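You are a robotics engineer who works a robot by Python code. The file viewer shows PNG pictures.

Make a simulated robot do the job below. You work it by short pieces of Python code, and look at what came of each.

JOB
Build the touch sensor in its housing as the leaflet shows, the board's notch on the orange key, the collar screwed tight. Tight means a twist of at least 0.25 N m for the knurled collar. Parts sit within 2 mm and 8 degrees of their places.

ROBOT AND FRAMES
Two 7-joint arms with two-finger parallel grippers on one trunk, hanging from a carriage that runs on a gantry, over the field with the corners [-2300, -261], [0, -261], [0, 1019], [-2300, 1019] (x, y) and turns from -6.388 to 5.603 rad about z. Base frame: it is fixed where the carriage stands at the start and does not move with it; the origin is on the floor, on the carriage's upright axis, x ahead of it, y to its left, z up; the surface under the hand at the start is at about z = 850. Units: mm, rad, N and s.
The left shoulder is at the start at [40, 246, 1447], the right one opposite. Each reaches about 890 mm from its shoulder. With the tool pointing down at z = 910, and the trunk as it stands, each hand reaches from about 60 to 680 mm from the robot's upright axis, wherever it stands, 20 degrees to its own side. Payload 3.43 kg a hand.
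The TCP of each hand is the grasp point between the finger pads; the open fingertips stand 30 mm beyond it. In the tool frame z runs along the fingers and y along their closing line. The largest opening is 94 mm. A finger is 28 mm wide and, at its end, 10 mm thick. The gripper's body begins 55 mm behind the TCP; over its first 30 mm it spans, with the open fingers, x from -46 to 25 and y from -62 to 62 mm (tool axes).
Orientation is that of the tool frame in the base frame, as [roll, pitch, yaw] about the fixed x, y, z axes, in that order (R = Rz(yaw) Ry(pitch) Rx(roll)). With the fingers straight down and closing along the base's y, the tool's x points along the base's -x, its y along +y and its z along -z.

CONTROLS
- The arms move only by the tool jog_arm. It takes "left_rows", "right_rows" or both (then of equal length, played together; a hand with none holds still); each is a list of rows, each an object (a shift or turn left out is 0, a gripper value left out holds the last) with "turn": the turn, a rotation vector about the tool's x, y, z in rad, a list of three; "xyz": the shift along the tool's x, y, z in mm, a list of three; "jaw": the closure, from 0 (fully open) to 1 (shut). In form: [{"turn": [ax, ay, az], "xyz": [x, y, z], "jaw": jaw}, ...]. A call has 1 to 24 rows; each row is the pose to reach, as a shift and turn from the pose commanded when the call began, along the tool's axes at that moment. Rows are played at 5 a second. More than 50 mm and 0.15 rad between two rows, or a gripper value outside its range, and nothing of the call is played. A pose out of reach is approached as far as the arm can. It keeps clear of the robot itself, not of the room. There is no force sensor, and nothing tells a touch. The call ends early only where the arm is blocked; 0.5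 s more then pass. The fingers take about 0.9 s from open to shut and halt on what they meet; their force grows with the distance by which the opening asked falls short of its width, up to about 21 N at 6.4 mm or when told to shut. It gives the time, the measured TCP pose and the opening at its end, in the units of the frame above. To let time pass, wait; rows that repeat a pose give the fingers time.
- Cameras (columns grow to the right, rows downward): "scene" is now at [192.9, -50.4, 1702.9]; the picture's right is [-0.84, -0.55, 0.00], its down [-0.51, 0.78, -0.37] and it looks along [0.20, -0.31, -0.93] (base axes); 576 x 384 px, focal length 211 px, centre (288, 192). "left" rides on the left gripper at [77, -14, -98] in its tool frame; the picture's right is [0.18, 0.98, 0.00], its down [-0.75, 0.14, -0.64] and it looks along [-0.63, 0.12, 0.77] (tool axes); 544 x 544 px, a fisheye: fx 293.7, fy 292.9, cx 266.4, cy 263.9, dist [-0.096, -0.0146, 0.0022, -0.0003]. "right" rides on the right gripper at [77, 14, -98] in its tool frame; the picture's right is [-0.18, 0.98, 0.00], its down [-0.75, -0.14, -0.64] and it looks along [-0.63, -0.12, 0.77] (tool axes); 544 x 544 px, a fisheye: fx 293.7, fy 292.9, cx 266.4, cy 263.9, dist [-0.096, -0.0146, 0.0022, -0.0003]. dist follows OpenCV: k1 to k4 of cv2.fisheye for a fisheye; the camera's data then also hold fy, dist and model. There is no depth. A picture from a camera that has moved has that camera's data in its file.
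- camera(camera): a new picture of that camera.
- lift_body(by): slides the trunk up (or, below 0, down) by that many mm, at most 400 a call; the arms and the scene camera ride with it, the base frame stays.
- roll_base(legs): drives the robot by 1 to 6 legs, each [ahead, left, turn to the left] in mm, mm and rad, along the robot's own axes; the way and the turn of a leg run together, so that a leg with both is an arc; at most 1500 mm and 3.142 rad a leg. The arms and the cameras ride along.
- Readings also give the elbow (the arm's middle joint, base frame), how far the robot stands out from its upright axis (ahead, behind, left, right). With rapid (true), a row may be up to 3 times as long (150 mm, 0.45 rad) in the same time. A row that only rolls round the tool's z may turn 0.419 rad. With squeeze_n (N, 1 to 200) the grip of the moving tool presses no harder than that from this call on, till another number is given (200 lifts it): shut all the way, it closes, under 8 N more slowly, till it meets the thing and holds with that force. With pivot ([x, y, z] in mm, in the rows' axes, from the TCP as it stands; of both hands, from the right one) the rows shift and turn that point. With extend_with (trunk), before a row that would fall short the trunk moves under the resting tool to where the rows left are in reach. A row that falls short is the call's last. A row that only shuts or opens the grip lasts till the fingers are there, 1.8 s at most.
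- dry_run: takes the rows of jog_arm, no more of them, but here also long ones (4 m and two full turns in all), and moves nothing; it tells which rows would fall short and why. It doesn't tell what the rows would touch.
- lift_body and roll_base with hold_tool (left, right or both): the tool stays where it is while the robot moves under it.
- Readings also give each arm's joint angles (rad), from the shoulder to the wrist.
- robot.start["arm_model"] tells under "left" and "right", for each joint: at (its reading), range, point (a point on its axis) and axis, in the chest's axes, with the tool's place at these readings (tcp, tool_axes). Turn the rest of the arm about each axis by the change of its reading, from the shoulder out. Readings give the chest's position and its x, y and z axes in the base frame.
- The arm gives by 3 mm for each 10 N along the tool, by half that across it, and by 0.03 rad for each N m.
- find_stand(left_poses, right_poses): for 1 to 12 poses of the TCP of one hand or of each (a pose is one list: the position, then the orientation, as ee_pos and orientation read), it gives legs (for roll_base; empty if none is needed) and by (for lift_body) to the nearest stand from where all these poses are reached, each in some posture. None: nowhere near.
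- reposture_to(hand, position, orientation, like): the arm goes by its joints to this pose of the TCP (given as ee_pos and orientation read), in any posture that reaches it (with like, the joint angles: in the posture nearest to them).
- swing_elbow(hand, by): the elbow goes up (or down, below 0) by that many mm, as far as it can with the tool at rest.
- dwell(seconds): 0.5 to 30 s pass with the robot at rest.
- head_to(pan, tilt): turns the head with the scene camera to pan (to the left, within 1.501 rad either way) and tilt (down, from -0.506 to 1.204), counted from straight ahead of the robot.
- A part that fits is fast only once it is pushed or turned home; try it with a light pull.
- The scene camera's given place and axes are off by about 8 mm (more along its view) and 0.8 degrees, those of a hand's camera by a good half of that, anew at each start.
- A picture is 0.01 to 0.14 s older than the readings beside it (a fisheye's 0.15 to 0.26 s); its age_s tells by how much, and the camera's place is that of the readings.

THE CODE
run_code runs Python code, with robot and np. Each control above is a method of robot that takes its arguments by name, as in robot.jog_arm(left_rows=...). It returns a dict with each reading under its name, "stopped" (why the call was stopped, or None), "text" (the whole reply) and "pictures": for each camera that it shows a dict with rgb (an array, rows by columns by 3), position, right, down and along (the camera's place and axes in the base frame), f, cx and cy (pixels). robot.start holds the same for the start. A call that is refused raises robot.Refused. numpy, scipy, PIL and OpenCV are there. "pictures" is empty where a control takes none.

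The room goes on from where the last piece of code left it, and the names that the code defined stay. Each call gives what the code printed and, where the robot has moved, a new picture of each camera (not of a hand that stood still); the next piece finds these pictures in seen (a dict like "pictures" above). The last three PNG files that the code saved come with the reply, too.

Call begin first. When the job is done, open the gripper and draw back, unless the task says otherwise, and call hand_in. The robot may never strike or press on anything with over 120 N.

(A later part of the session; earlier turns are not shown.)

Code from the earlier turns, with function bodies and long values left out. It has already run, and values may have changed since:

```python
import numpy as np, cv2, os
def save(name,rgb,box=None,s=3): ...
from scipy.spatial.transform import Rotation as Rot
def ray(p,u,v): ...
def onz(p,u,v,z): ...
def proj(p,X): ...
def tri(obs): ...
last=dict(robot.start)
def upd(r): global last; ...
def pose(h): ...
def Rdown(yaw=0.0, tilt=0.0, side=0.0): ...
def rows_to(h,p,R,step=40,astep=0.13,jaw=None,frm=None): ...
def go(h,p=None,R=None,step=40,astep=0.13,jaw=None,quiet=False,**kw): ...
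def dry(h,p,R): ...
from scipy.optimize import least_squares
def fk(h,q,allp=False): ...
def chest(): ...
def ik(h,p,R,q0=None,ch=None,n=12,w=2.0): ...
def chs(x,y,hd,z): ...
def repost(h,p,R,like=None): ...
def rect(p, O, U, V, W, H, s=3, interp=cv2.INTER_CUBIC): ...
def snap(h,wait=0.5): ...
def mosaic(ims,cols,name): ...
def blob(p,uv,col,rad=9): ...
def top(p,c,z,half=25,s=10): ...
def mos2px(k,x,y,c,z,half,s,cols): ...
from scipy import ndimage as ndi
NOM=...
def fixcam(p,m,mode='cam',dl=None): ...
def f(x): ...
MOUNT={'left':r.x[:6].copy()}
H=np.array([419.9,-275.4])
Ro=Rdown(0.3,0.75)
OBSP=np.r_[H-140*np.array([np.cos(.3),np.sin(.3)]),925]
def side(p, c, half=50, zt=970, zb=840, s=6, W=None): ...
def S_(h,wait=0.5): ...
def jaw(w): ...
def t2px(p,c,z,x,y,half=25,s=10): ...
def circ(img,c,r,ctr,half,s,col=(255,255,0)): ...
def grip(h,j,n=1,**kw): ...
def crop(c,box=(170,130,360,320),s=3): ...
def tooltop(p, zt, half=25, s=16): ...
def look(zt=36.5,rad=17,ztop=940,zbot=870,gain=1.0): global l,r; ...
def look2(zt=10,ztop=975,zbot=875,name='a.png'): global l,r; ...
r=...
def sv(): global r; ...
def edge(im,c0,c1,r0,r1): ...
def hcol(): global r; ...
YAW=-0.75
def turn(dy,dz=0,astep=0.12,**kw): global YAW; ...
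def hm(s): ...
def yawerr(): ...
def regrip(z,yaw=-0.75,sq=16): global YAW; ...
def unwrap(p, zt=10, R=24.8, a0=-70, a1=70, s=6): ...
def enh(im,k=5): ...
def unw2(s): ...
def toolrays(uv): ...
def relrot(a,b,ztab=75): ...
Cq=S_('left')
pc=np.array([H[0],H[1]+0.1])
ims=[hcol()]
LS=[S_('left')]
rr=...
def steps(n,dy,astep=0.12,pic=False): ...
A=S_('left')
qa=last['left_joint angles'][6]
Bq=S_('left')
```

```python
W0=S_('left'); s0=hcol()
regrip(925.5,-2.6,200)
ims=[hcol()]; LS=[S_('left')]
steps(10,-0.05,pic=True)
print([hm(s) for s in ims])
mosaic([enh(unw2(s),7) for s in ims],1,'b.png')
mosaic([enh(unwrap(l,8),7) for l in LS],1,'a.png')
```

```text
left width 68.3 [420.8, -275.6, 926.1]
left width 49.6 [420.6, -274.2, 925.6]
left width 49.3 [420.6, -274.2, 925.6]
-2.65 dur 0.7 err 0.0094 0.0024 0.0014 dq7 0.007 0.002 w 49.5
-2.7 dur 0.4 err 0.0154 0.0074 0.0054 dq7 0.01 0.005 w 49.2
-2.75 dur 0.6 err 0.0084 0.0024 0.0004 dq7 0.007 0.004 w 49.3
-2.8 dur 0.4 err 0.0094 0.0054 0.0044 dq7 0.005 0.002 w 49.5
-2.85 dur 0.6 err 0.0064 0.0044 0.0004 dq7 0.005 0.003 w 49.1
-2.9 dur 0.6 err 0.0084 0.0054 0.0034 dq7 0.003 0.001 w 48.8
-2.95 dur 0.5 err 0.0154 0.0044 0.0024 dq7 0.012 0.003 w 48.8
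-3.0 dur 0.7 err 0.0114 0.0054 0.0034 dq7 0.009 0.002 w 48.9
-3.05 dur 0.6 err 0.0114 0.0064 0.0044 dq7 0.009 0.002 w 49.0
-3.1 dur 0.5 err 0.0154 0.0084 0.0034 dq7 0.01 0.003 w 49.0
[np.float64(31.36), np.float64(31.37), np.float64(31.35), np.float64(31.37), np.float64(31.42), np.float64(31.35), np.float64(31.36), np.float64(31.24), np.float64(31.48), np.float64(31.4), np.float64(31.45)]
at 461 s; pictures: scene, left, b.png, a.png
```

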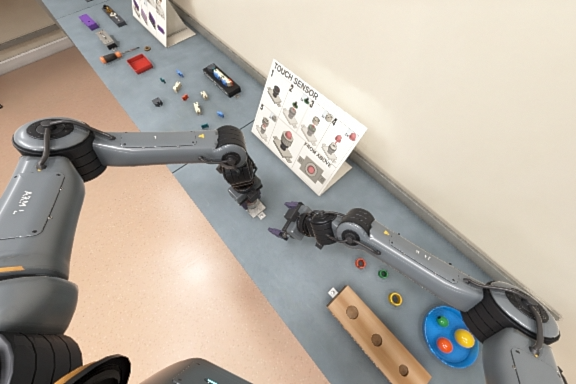

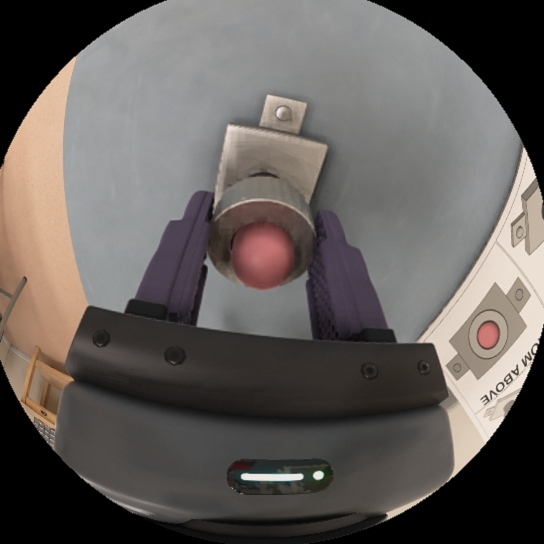

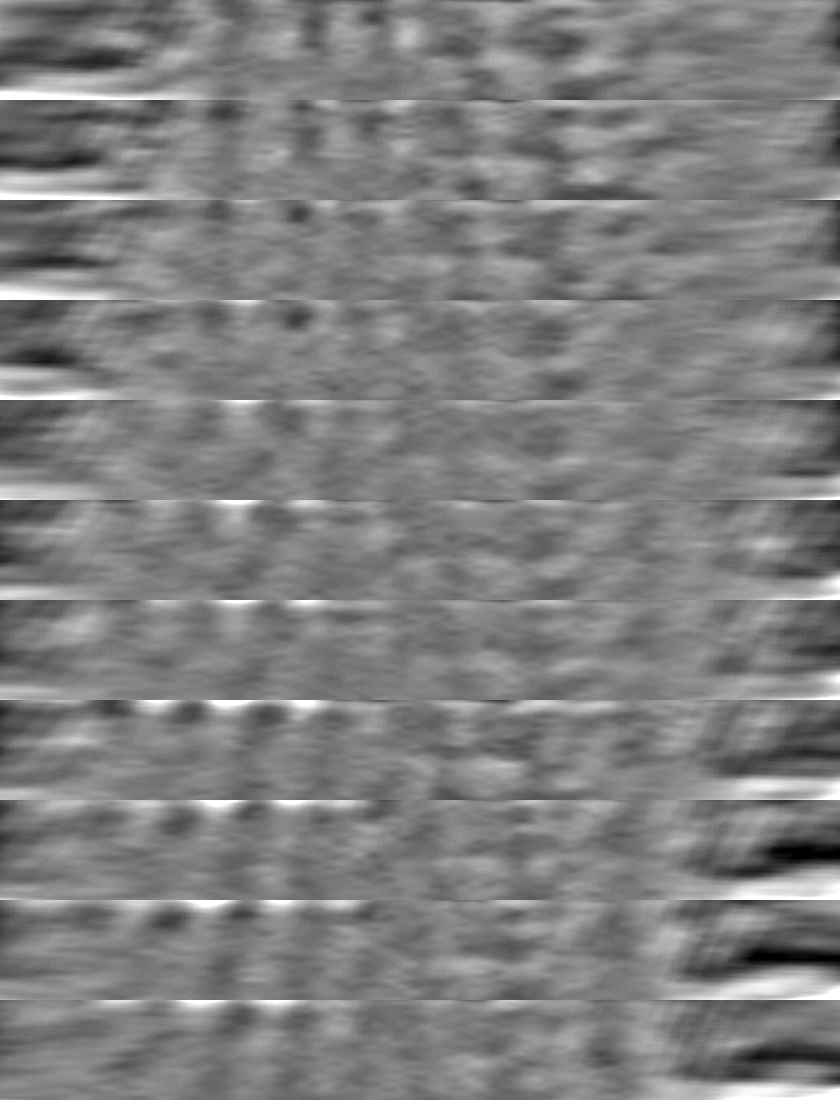

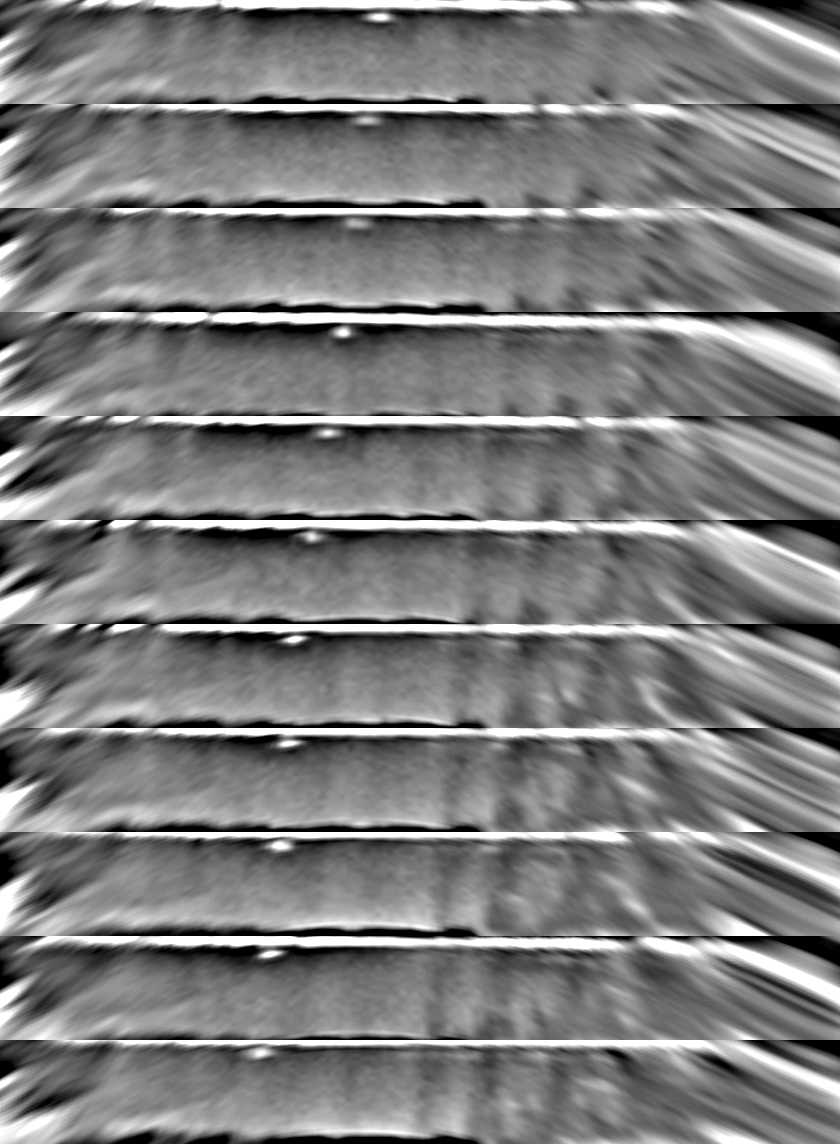

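```python
regrip(925.5,-1.4,200)
turn(-1.2,0,astep=0.08,quiet=True); print(yawerr(),last['left_width'])
grip('left',jaw(60),2); grip('left',1,1,squeeze_n=7); robot.dwell(seconds=0.5); grip('left',1,2,squeeze_n=200)
ims=[hcol()]; LS=[S_('left')]
steps(8,-0.05,pic=True)
print([float(hm(s)) for s in ims])
mosaic([enh(unw2(s),7) for s in ims],1,'b.png')
mosaic([enh(unwrap(l,8),7) for l in LS],1,'a.png')
```

```text
left width 67.9 [419.5, -276.5, 924.7]
left width 49.3 [419.3, -273.6, 925.2]
left width 48.7 [419.3, -273.6, 925.2]
0.0094 49.8
left width 60.2 [420.5, -275.7, 925.2]
left width 49.6 [420.8, -275.6, 924.9]
left width 49.0 [420.8, -275.6, 924.9]
-2.65 dur 0.7 err 0.0054 0.0034 0.0034 dq7 0.003 0.002 w 48.9
-2.7 dur 0.4 err 0.0224 0.0114 0.0044 dq7 0.016 0.007 w 48.9
-2.75 dur 0.5 err 0.0164 0.0084 0.0064 dq7 0.011 0.002 w 48.7
-2.8 dur 0.4 err 0.0194 0.0114 0.0084 dq7 0.012 0.003 w 48.9
-2.85 dur 0.4 err 0.0184 0.0104 0.0084 dq7 0.011 0.004 w 49.0
-2.9 dur 0.4 err 0.0204 0.0124 0.0104 dq7 0.011 0.004 w 49.2
-2.95 dur 0.4 err 0.0184 0.0124 0.0084 dq7 0.01 0.005 w 49.5
-3.0 dur 0.5 err 0.0094 0.0034 0.0024 dq7 0.005 0.002 w 49.5
[31.46, 31.38, 31.41, 31.54, 31.54, 31.54, 31.57, 31.32, 31.34]
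at 501 s; pictures: scene, left, b.png, a.png
```

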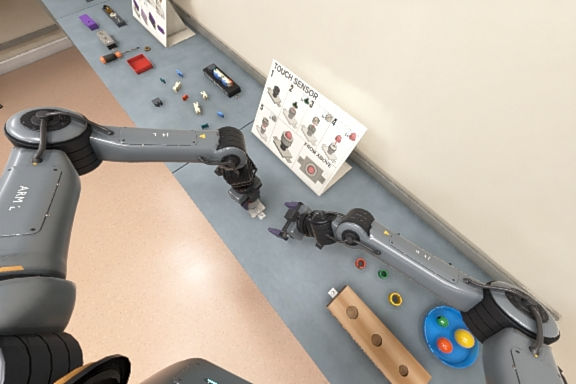

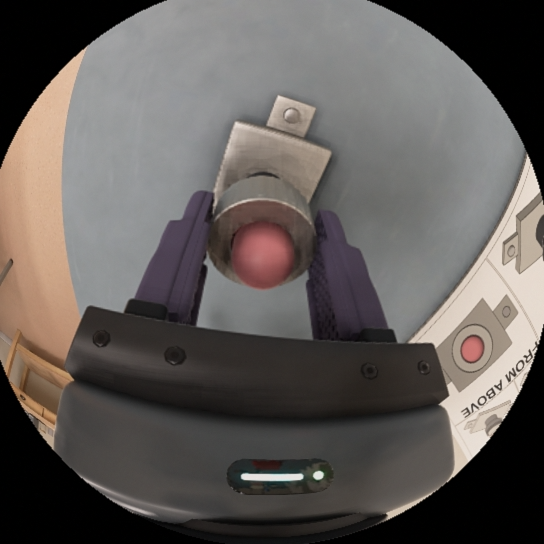

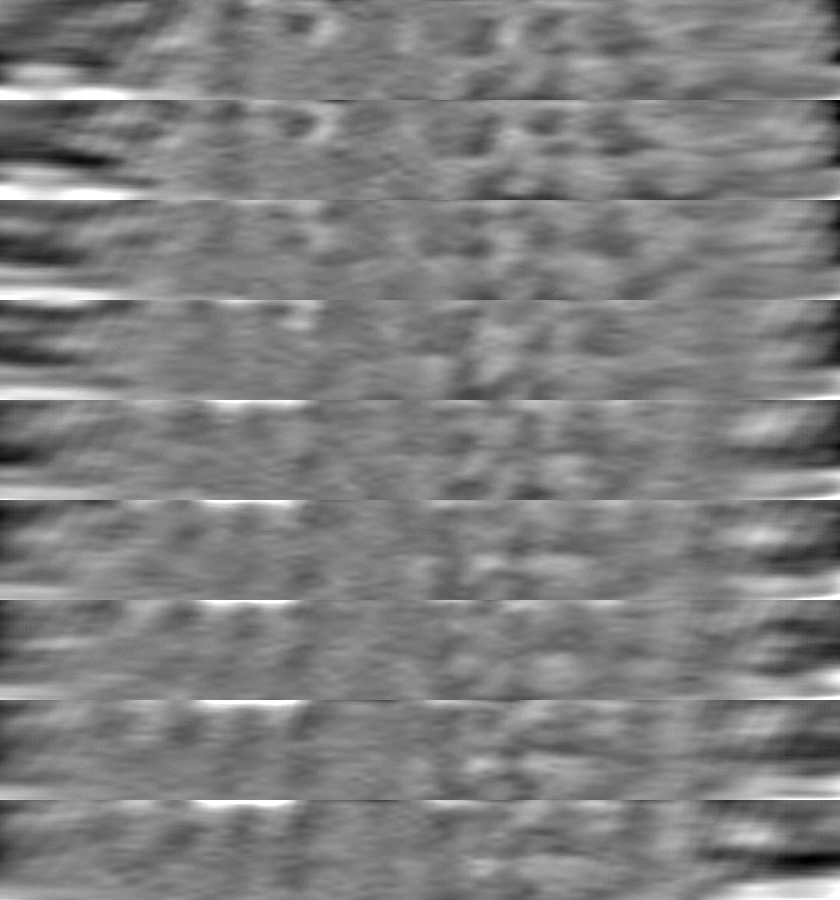

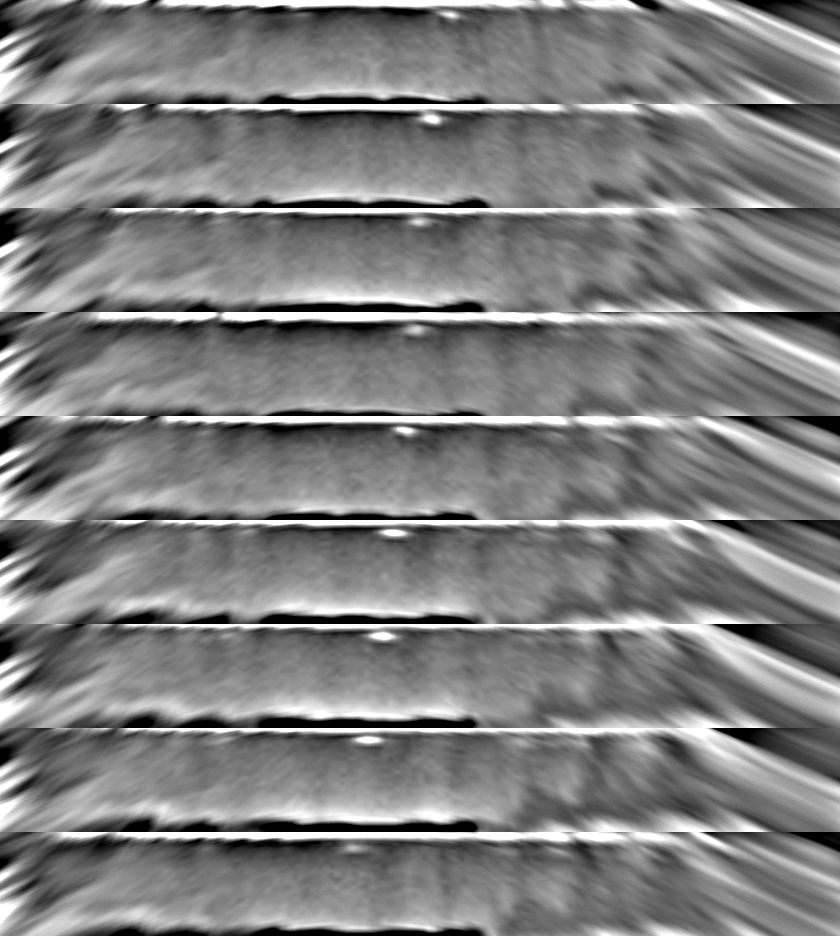

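```python
grip('left',jaw(80),3)
go('left',[*pc,1005],step=10,jaw=0,quiet=True)
s=hcol(); print('height',hm(s)); rF=r
go('left',[H[0]-60,H[1]+5,1000],Rdown(-3.1),quiet=True); l=S_('left')
t=top(l,H,916,65,6)
mosaic([t,side(rF,H,45,950,850,8)],2,'a.png')
```

```text
left width 80.3 [420.7, -275.8, 924.8]
height 31.31
at 506 s; pictures: scene, left, a.png
```

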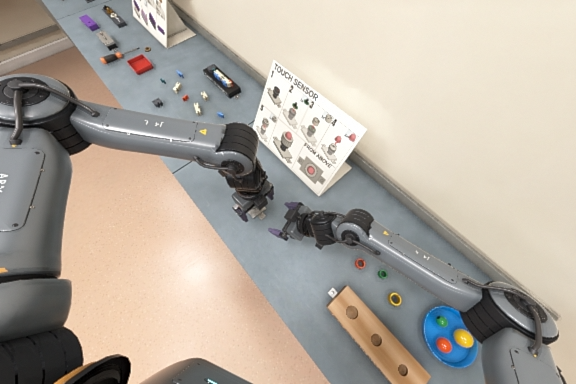

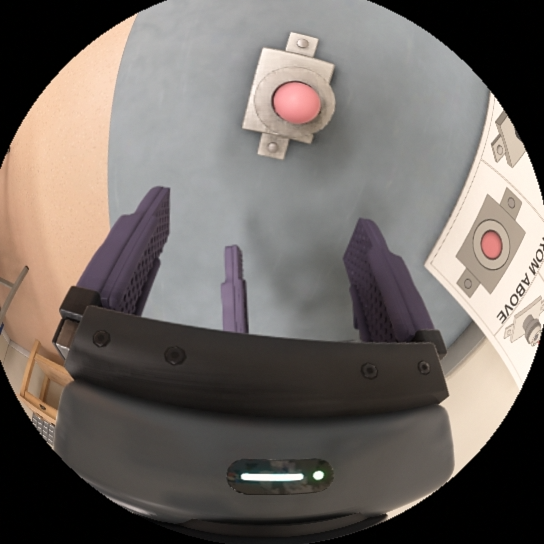

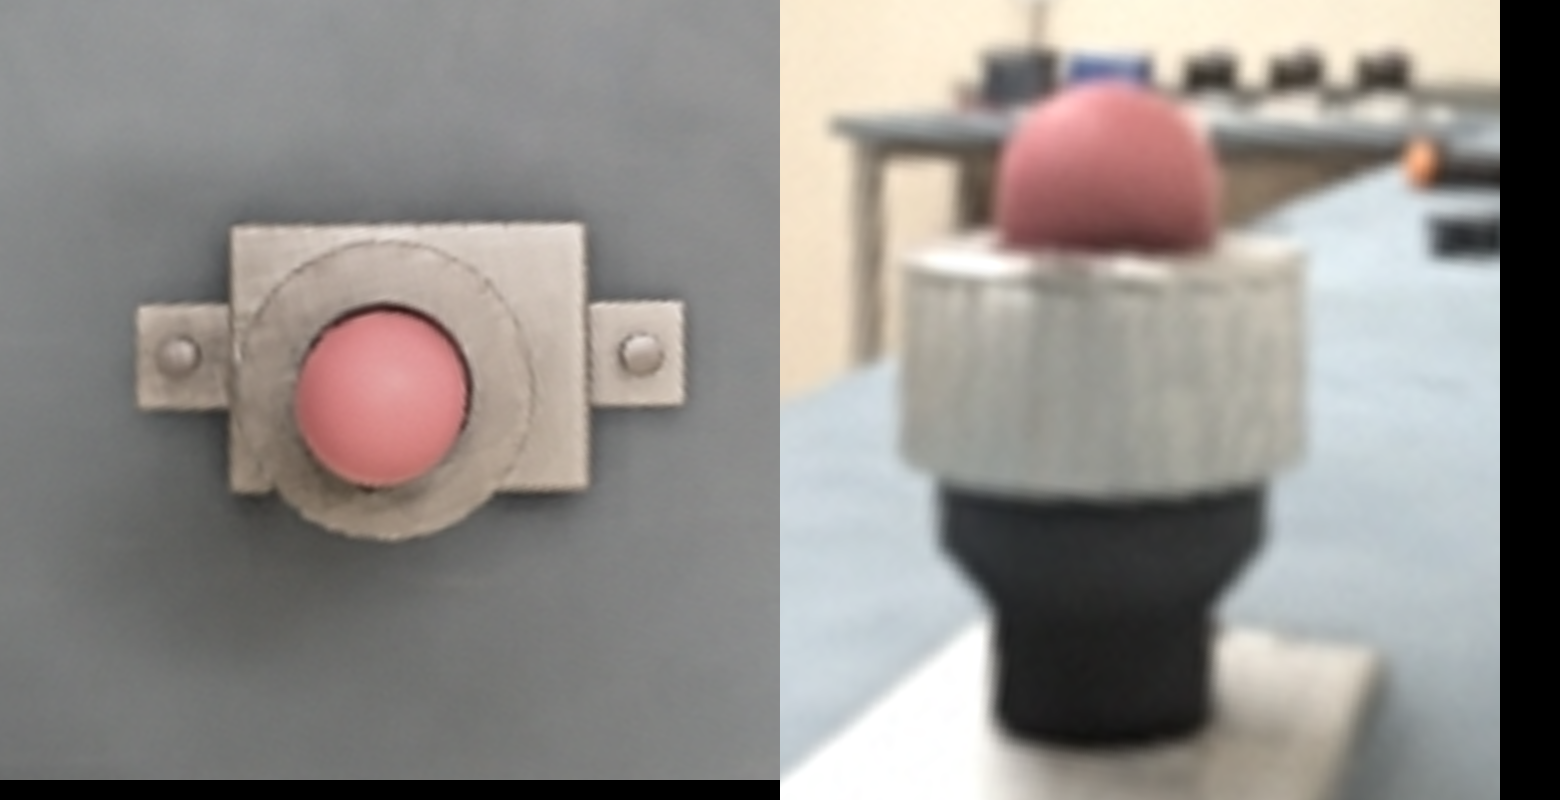

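```python
go('right',OBSP+[-20,0,70],Ro,quiet=True)
go('right',[150,-360,1070],Ro)
go('left',[470,-170,1080],Rdown(-2.2))
upd(robot.dwell(seconds=2))
sc=snap('scene'); save('a.png',sc['rgb'],(130,40,500,384),3)
```

```text
right at [ 148.9 -359.7 1070.6] err [-1.1  0.3  0.6] rot err [0.0, -0.002, 0.001] w 93.9 q [1.183, 0.862, -1.405, 2.21, -0.853, -0.162, 1.335] t 508.0
left at [ 470.6 -171.7 1079.7] err [ 0.6 -1.7 -0.3] rot err [-0.005, 0.002, 0.0] w 94.2 q [2.035, 1.189, -2.107, 2.222, -1.386, 0.072, 1.457] t 509.8
at 512 s; pictures: scene, right, left, a.png
```

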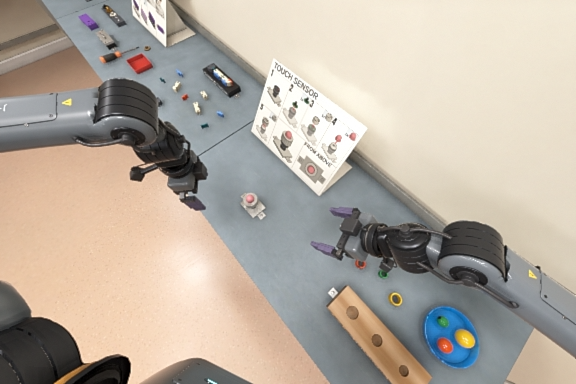

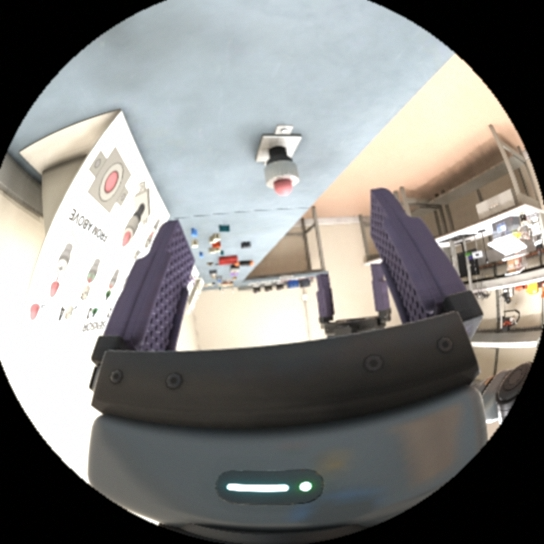

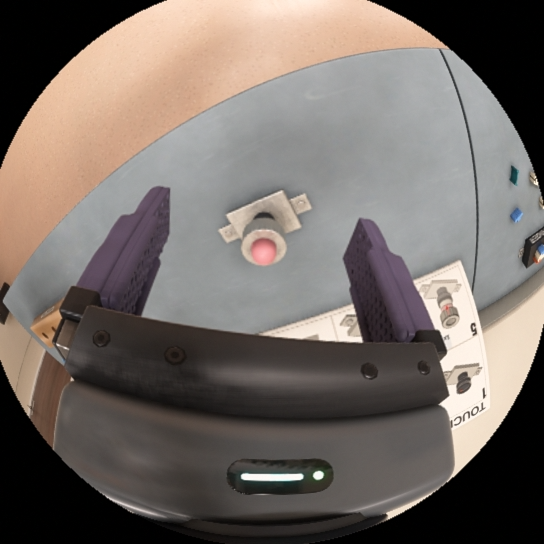

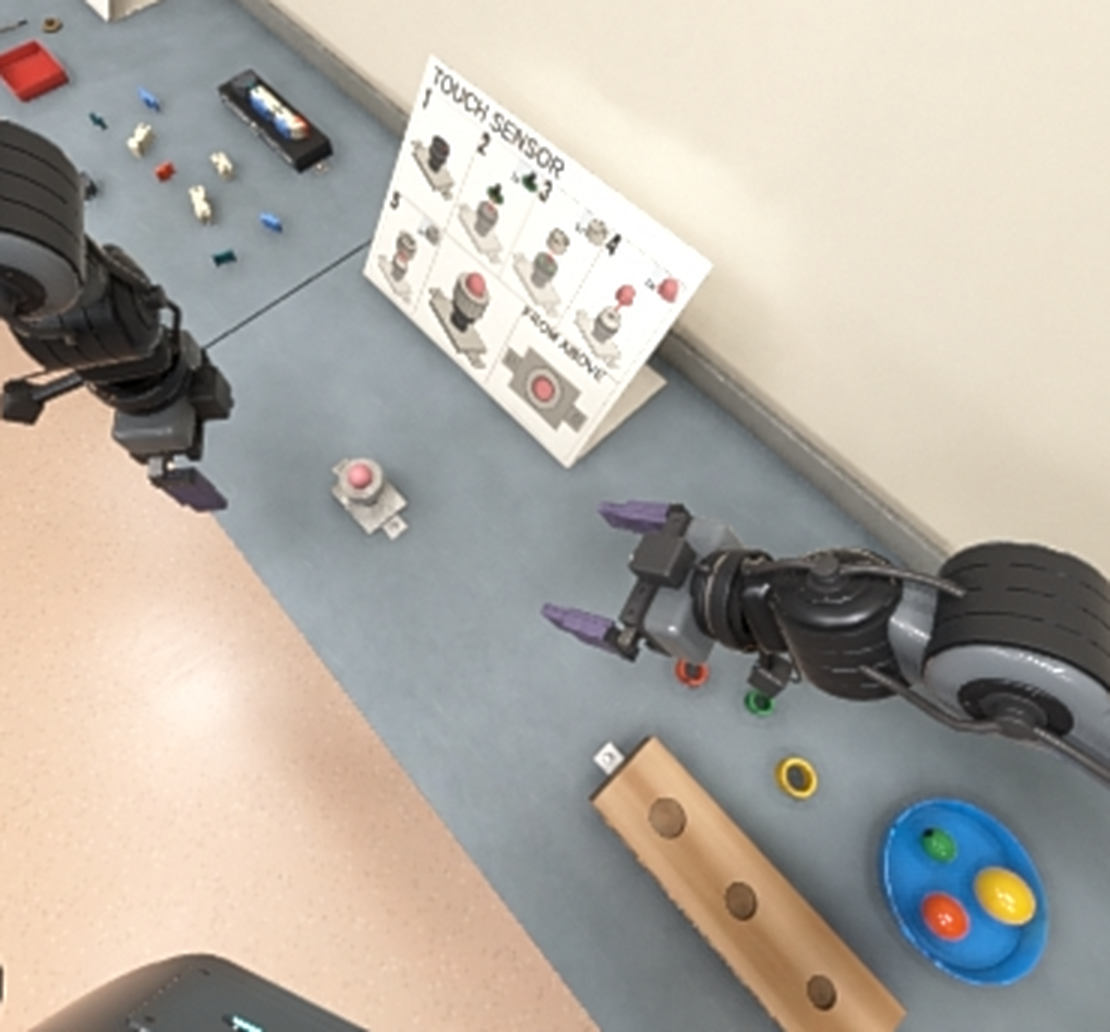

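Request:
hand_in()

```text
Handed in.
```

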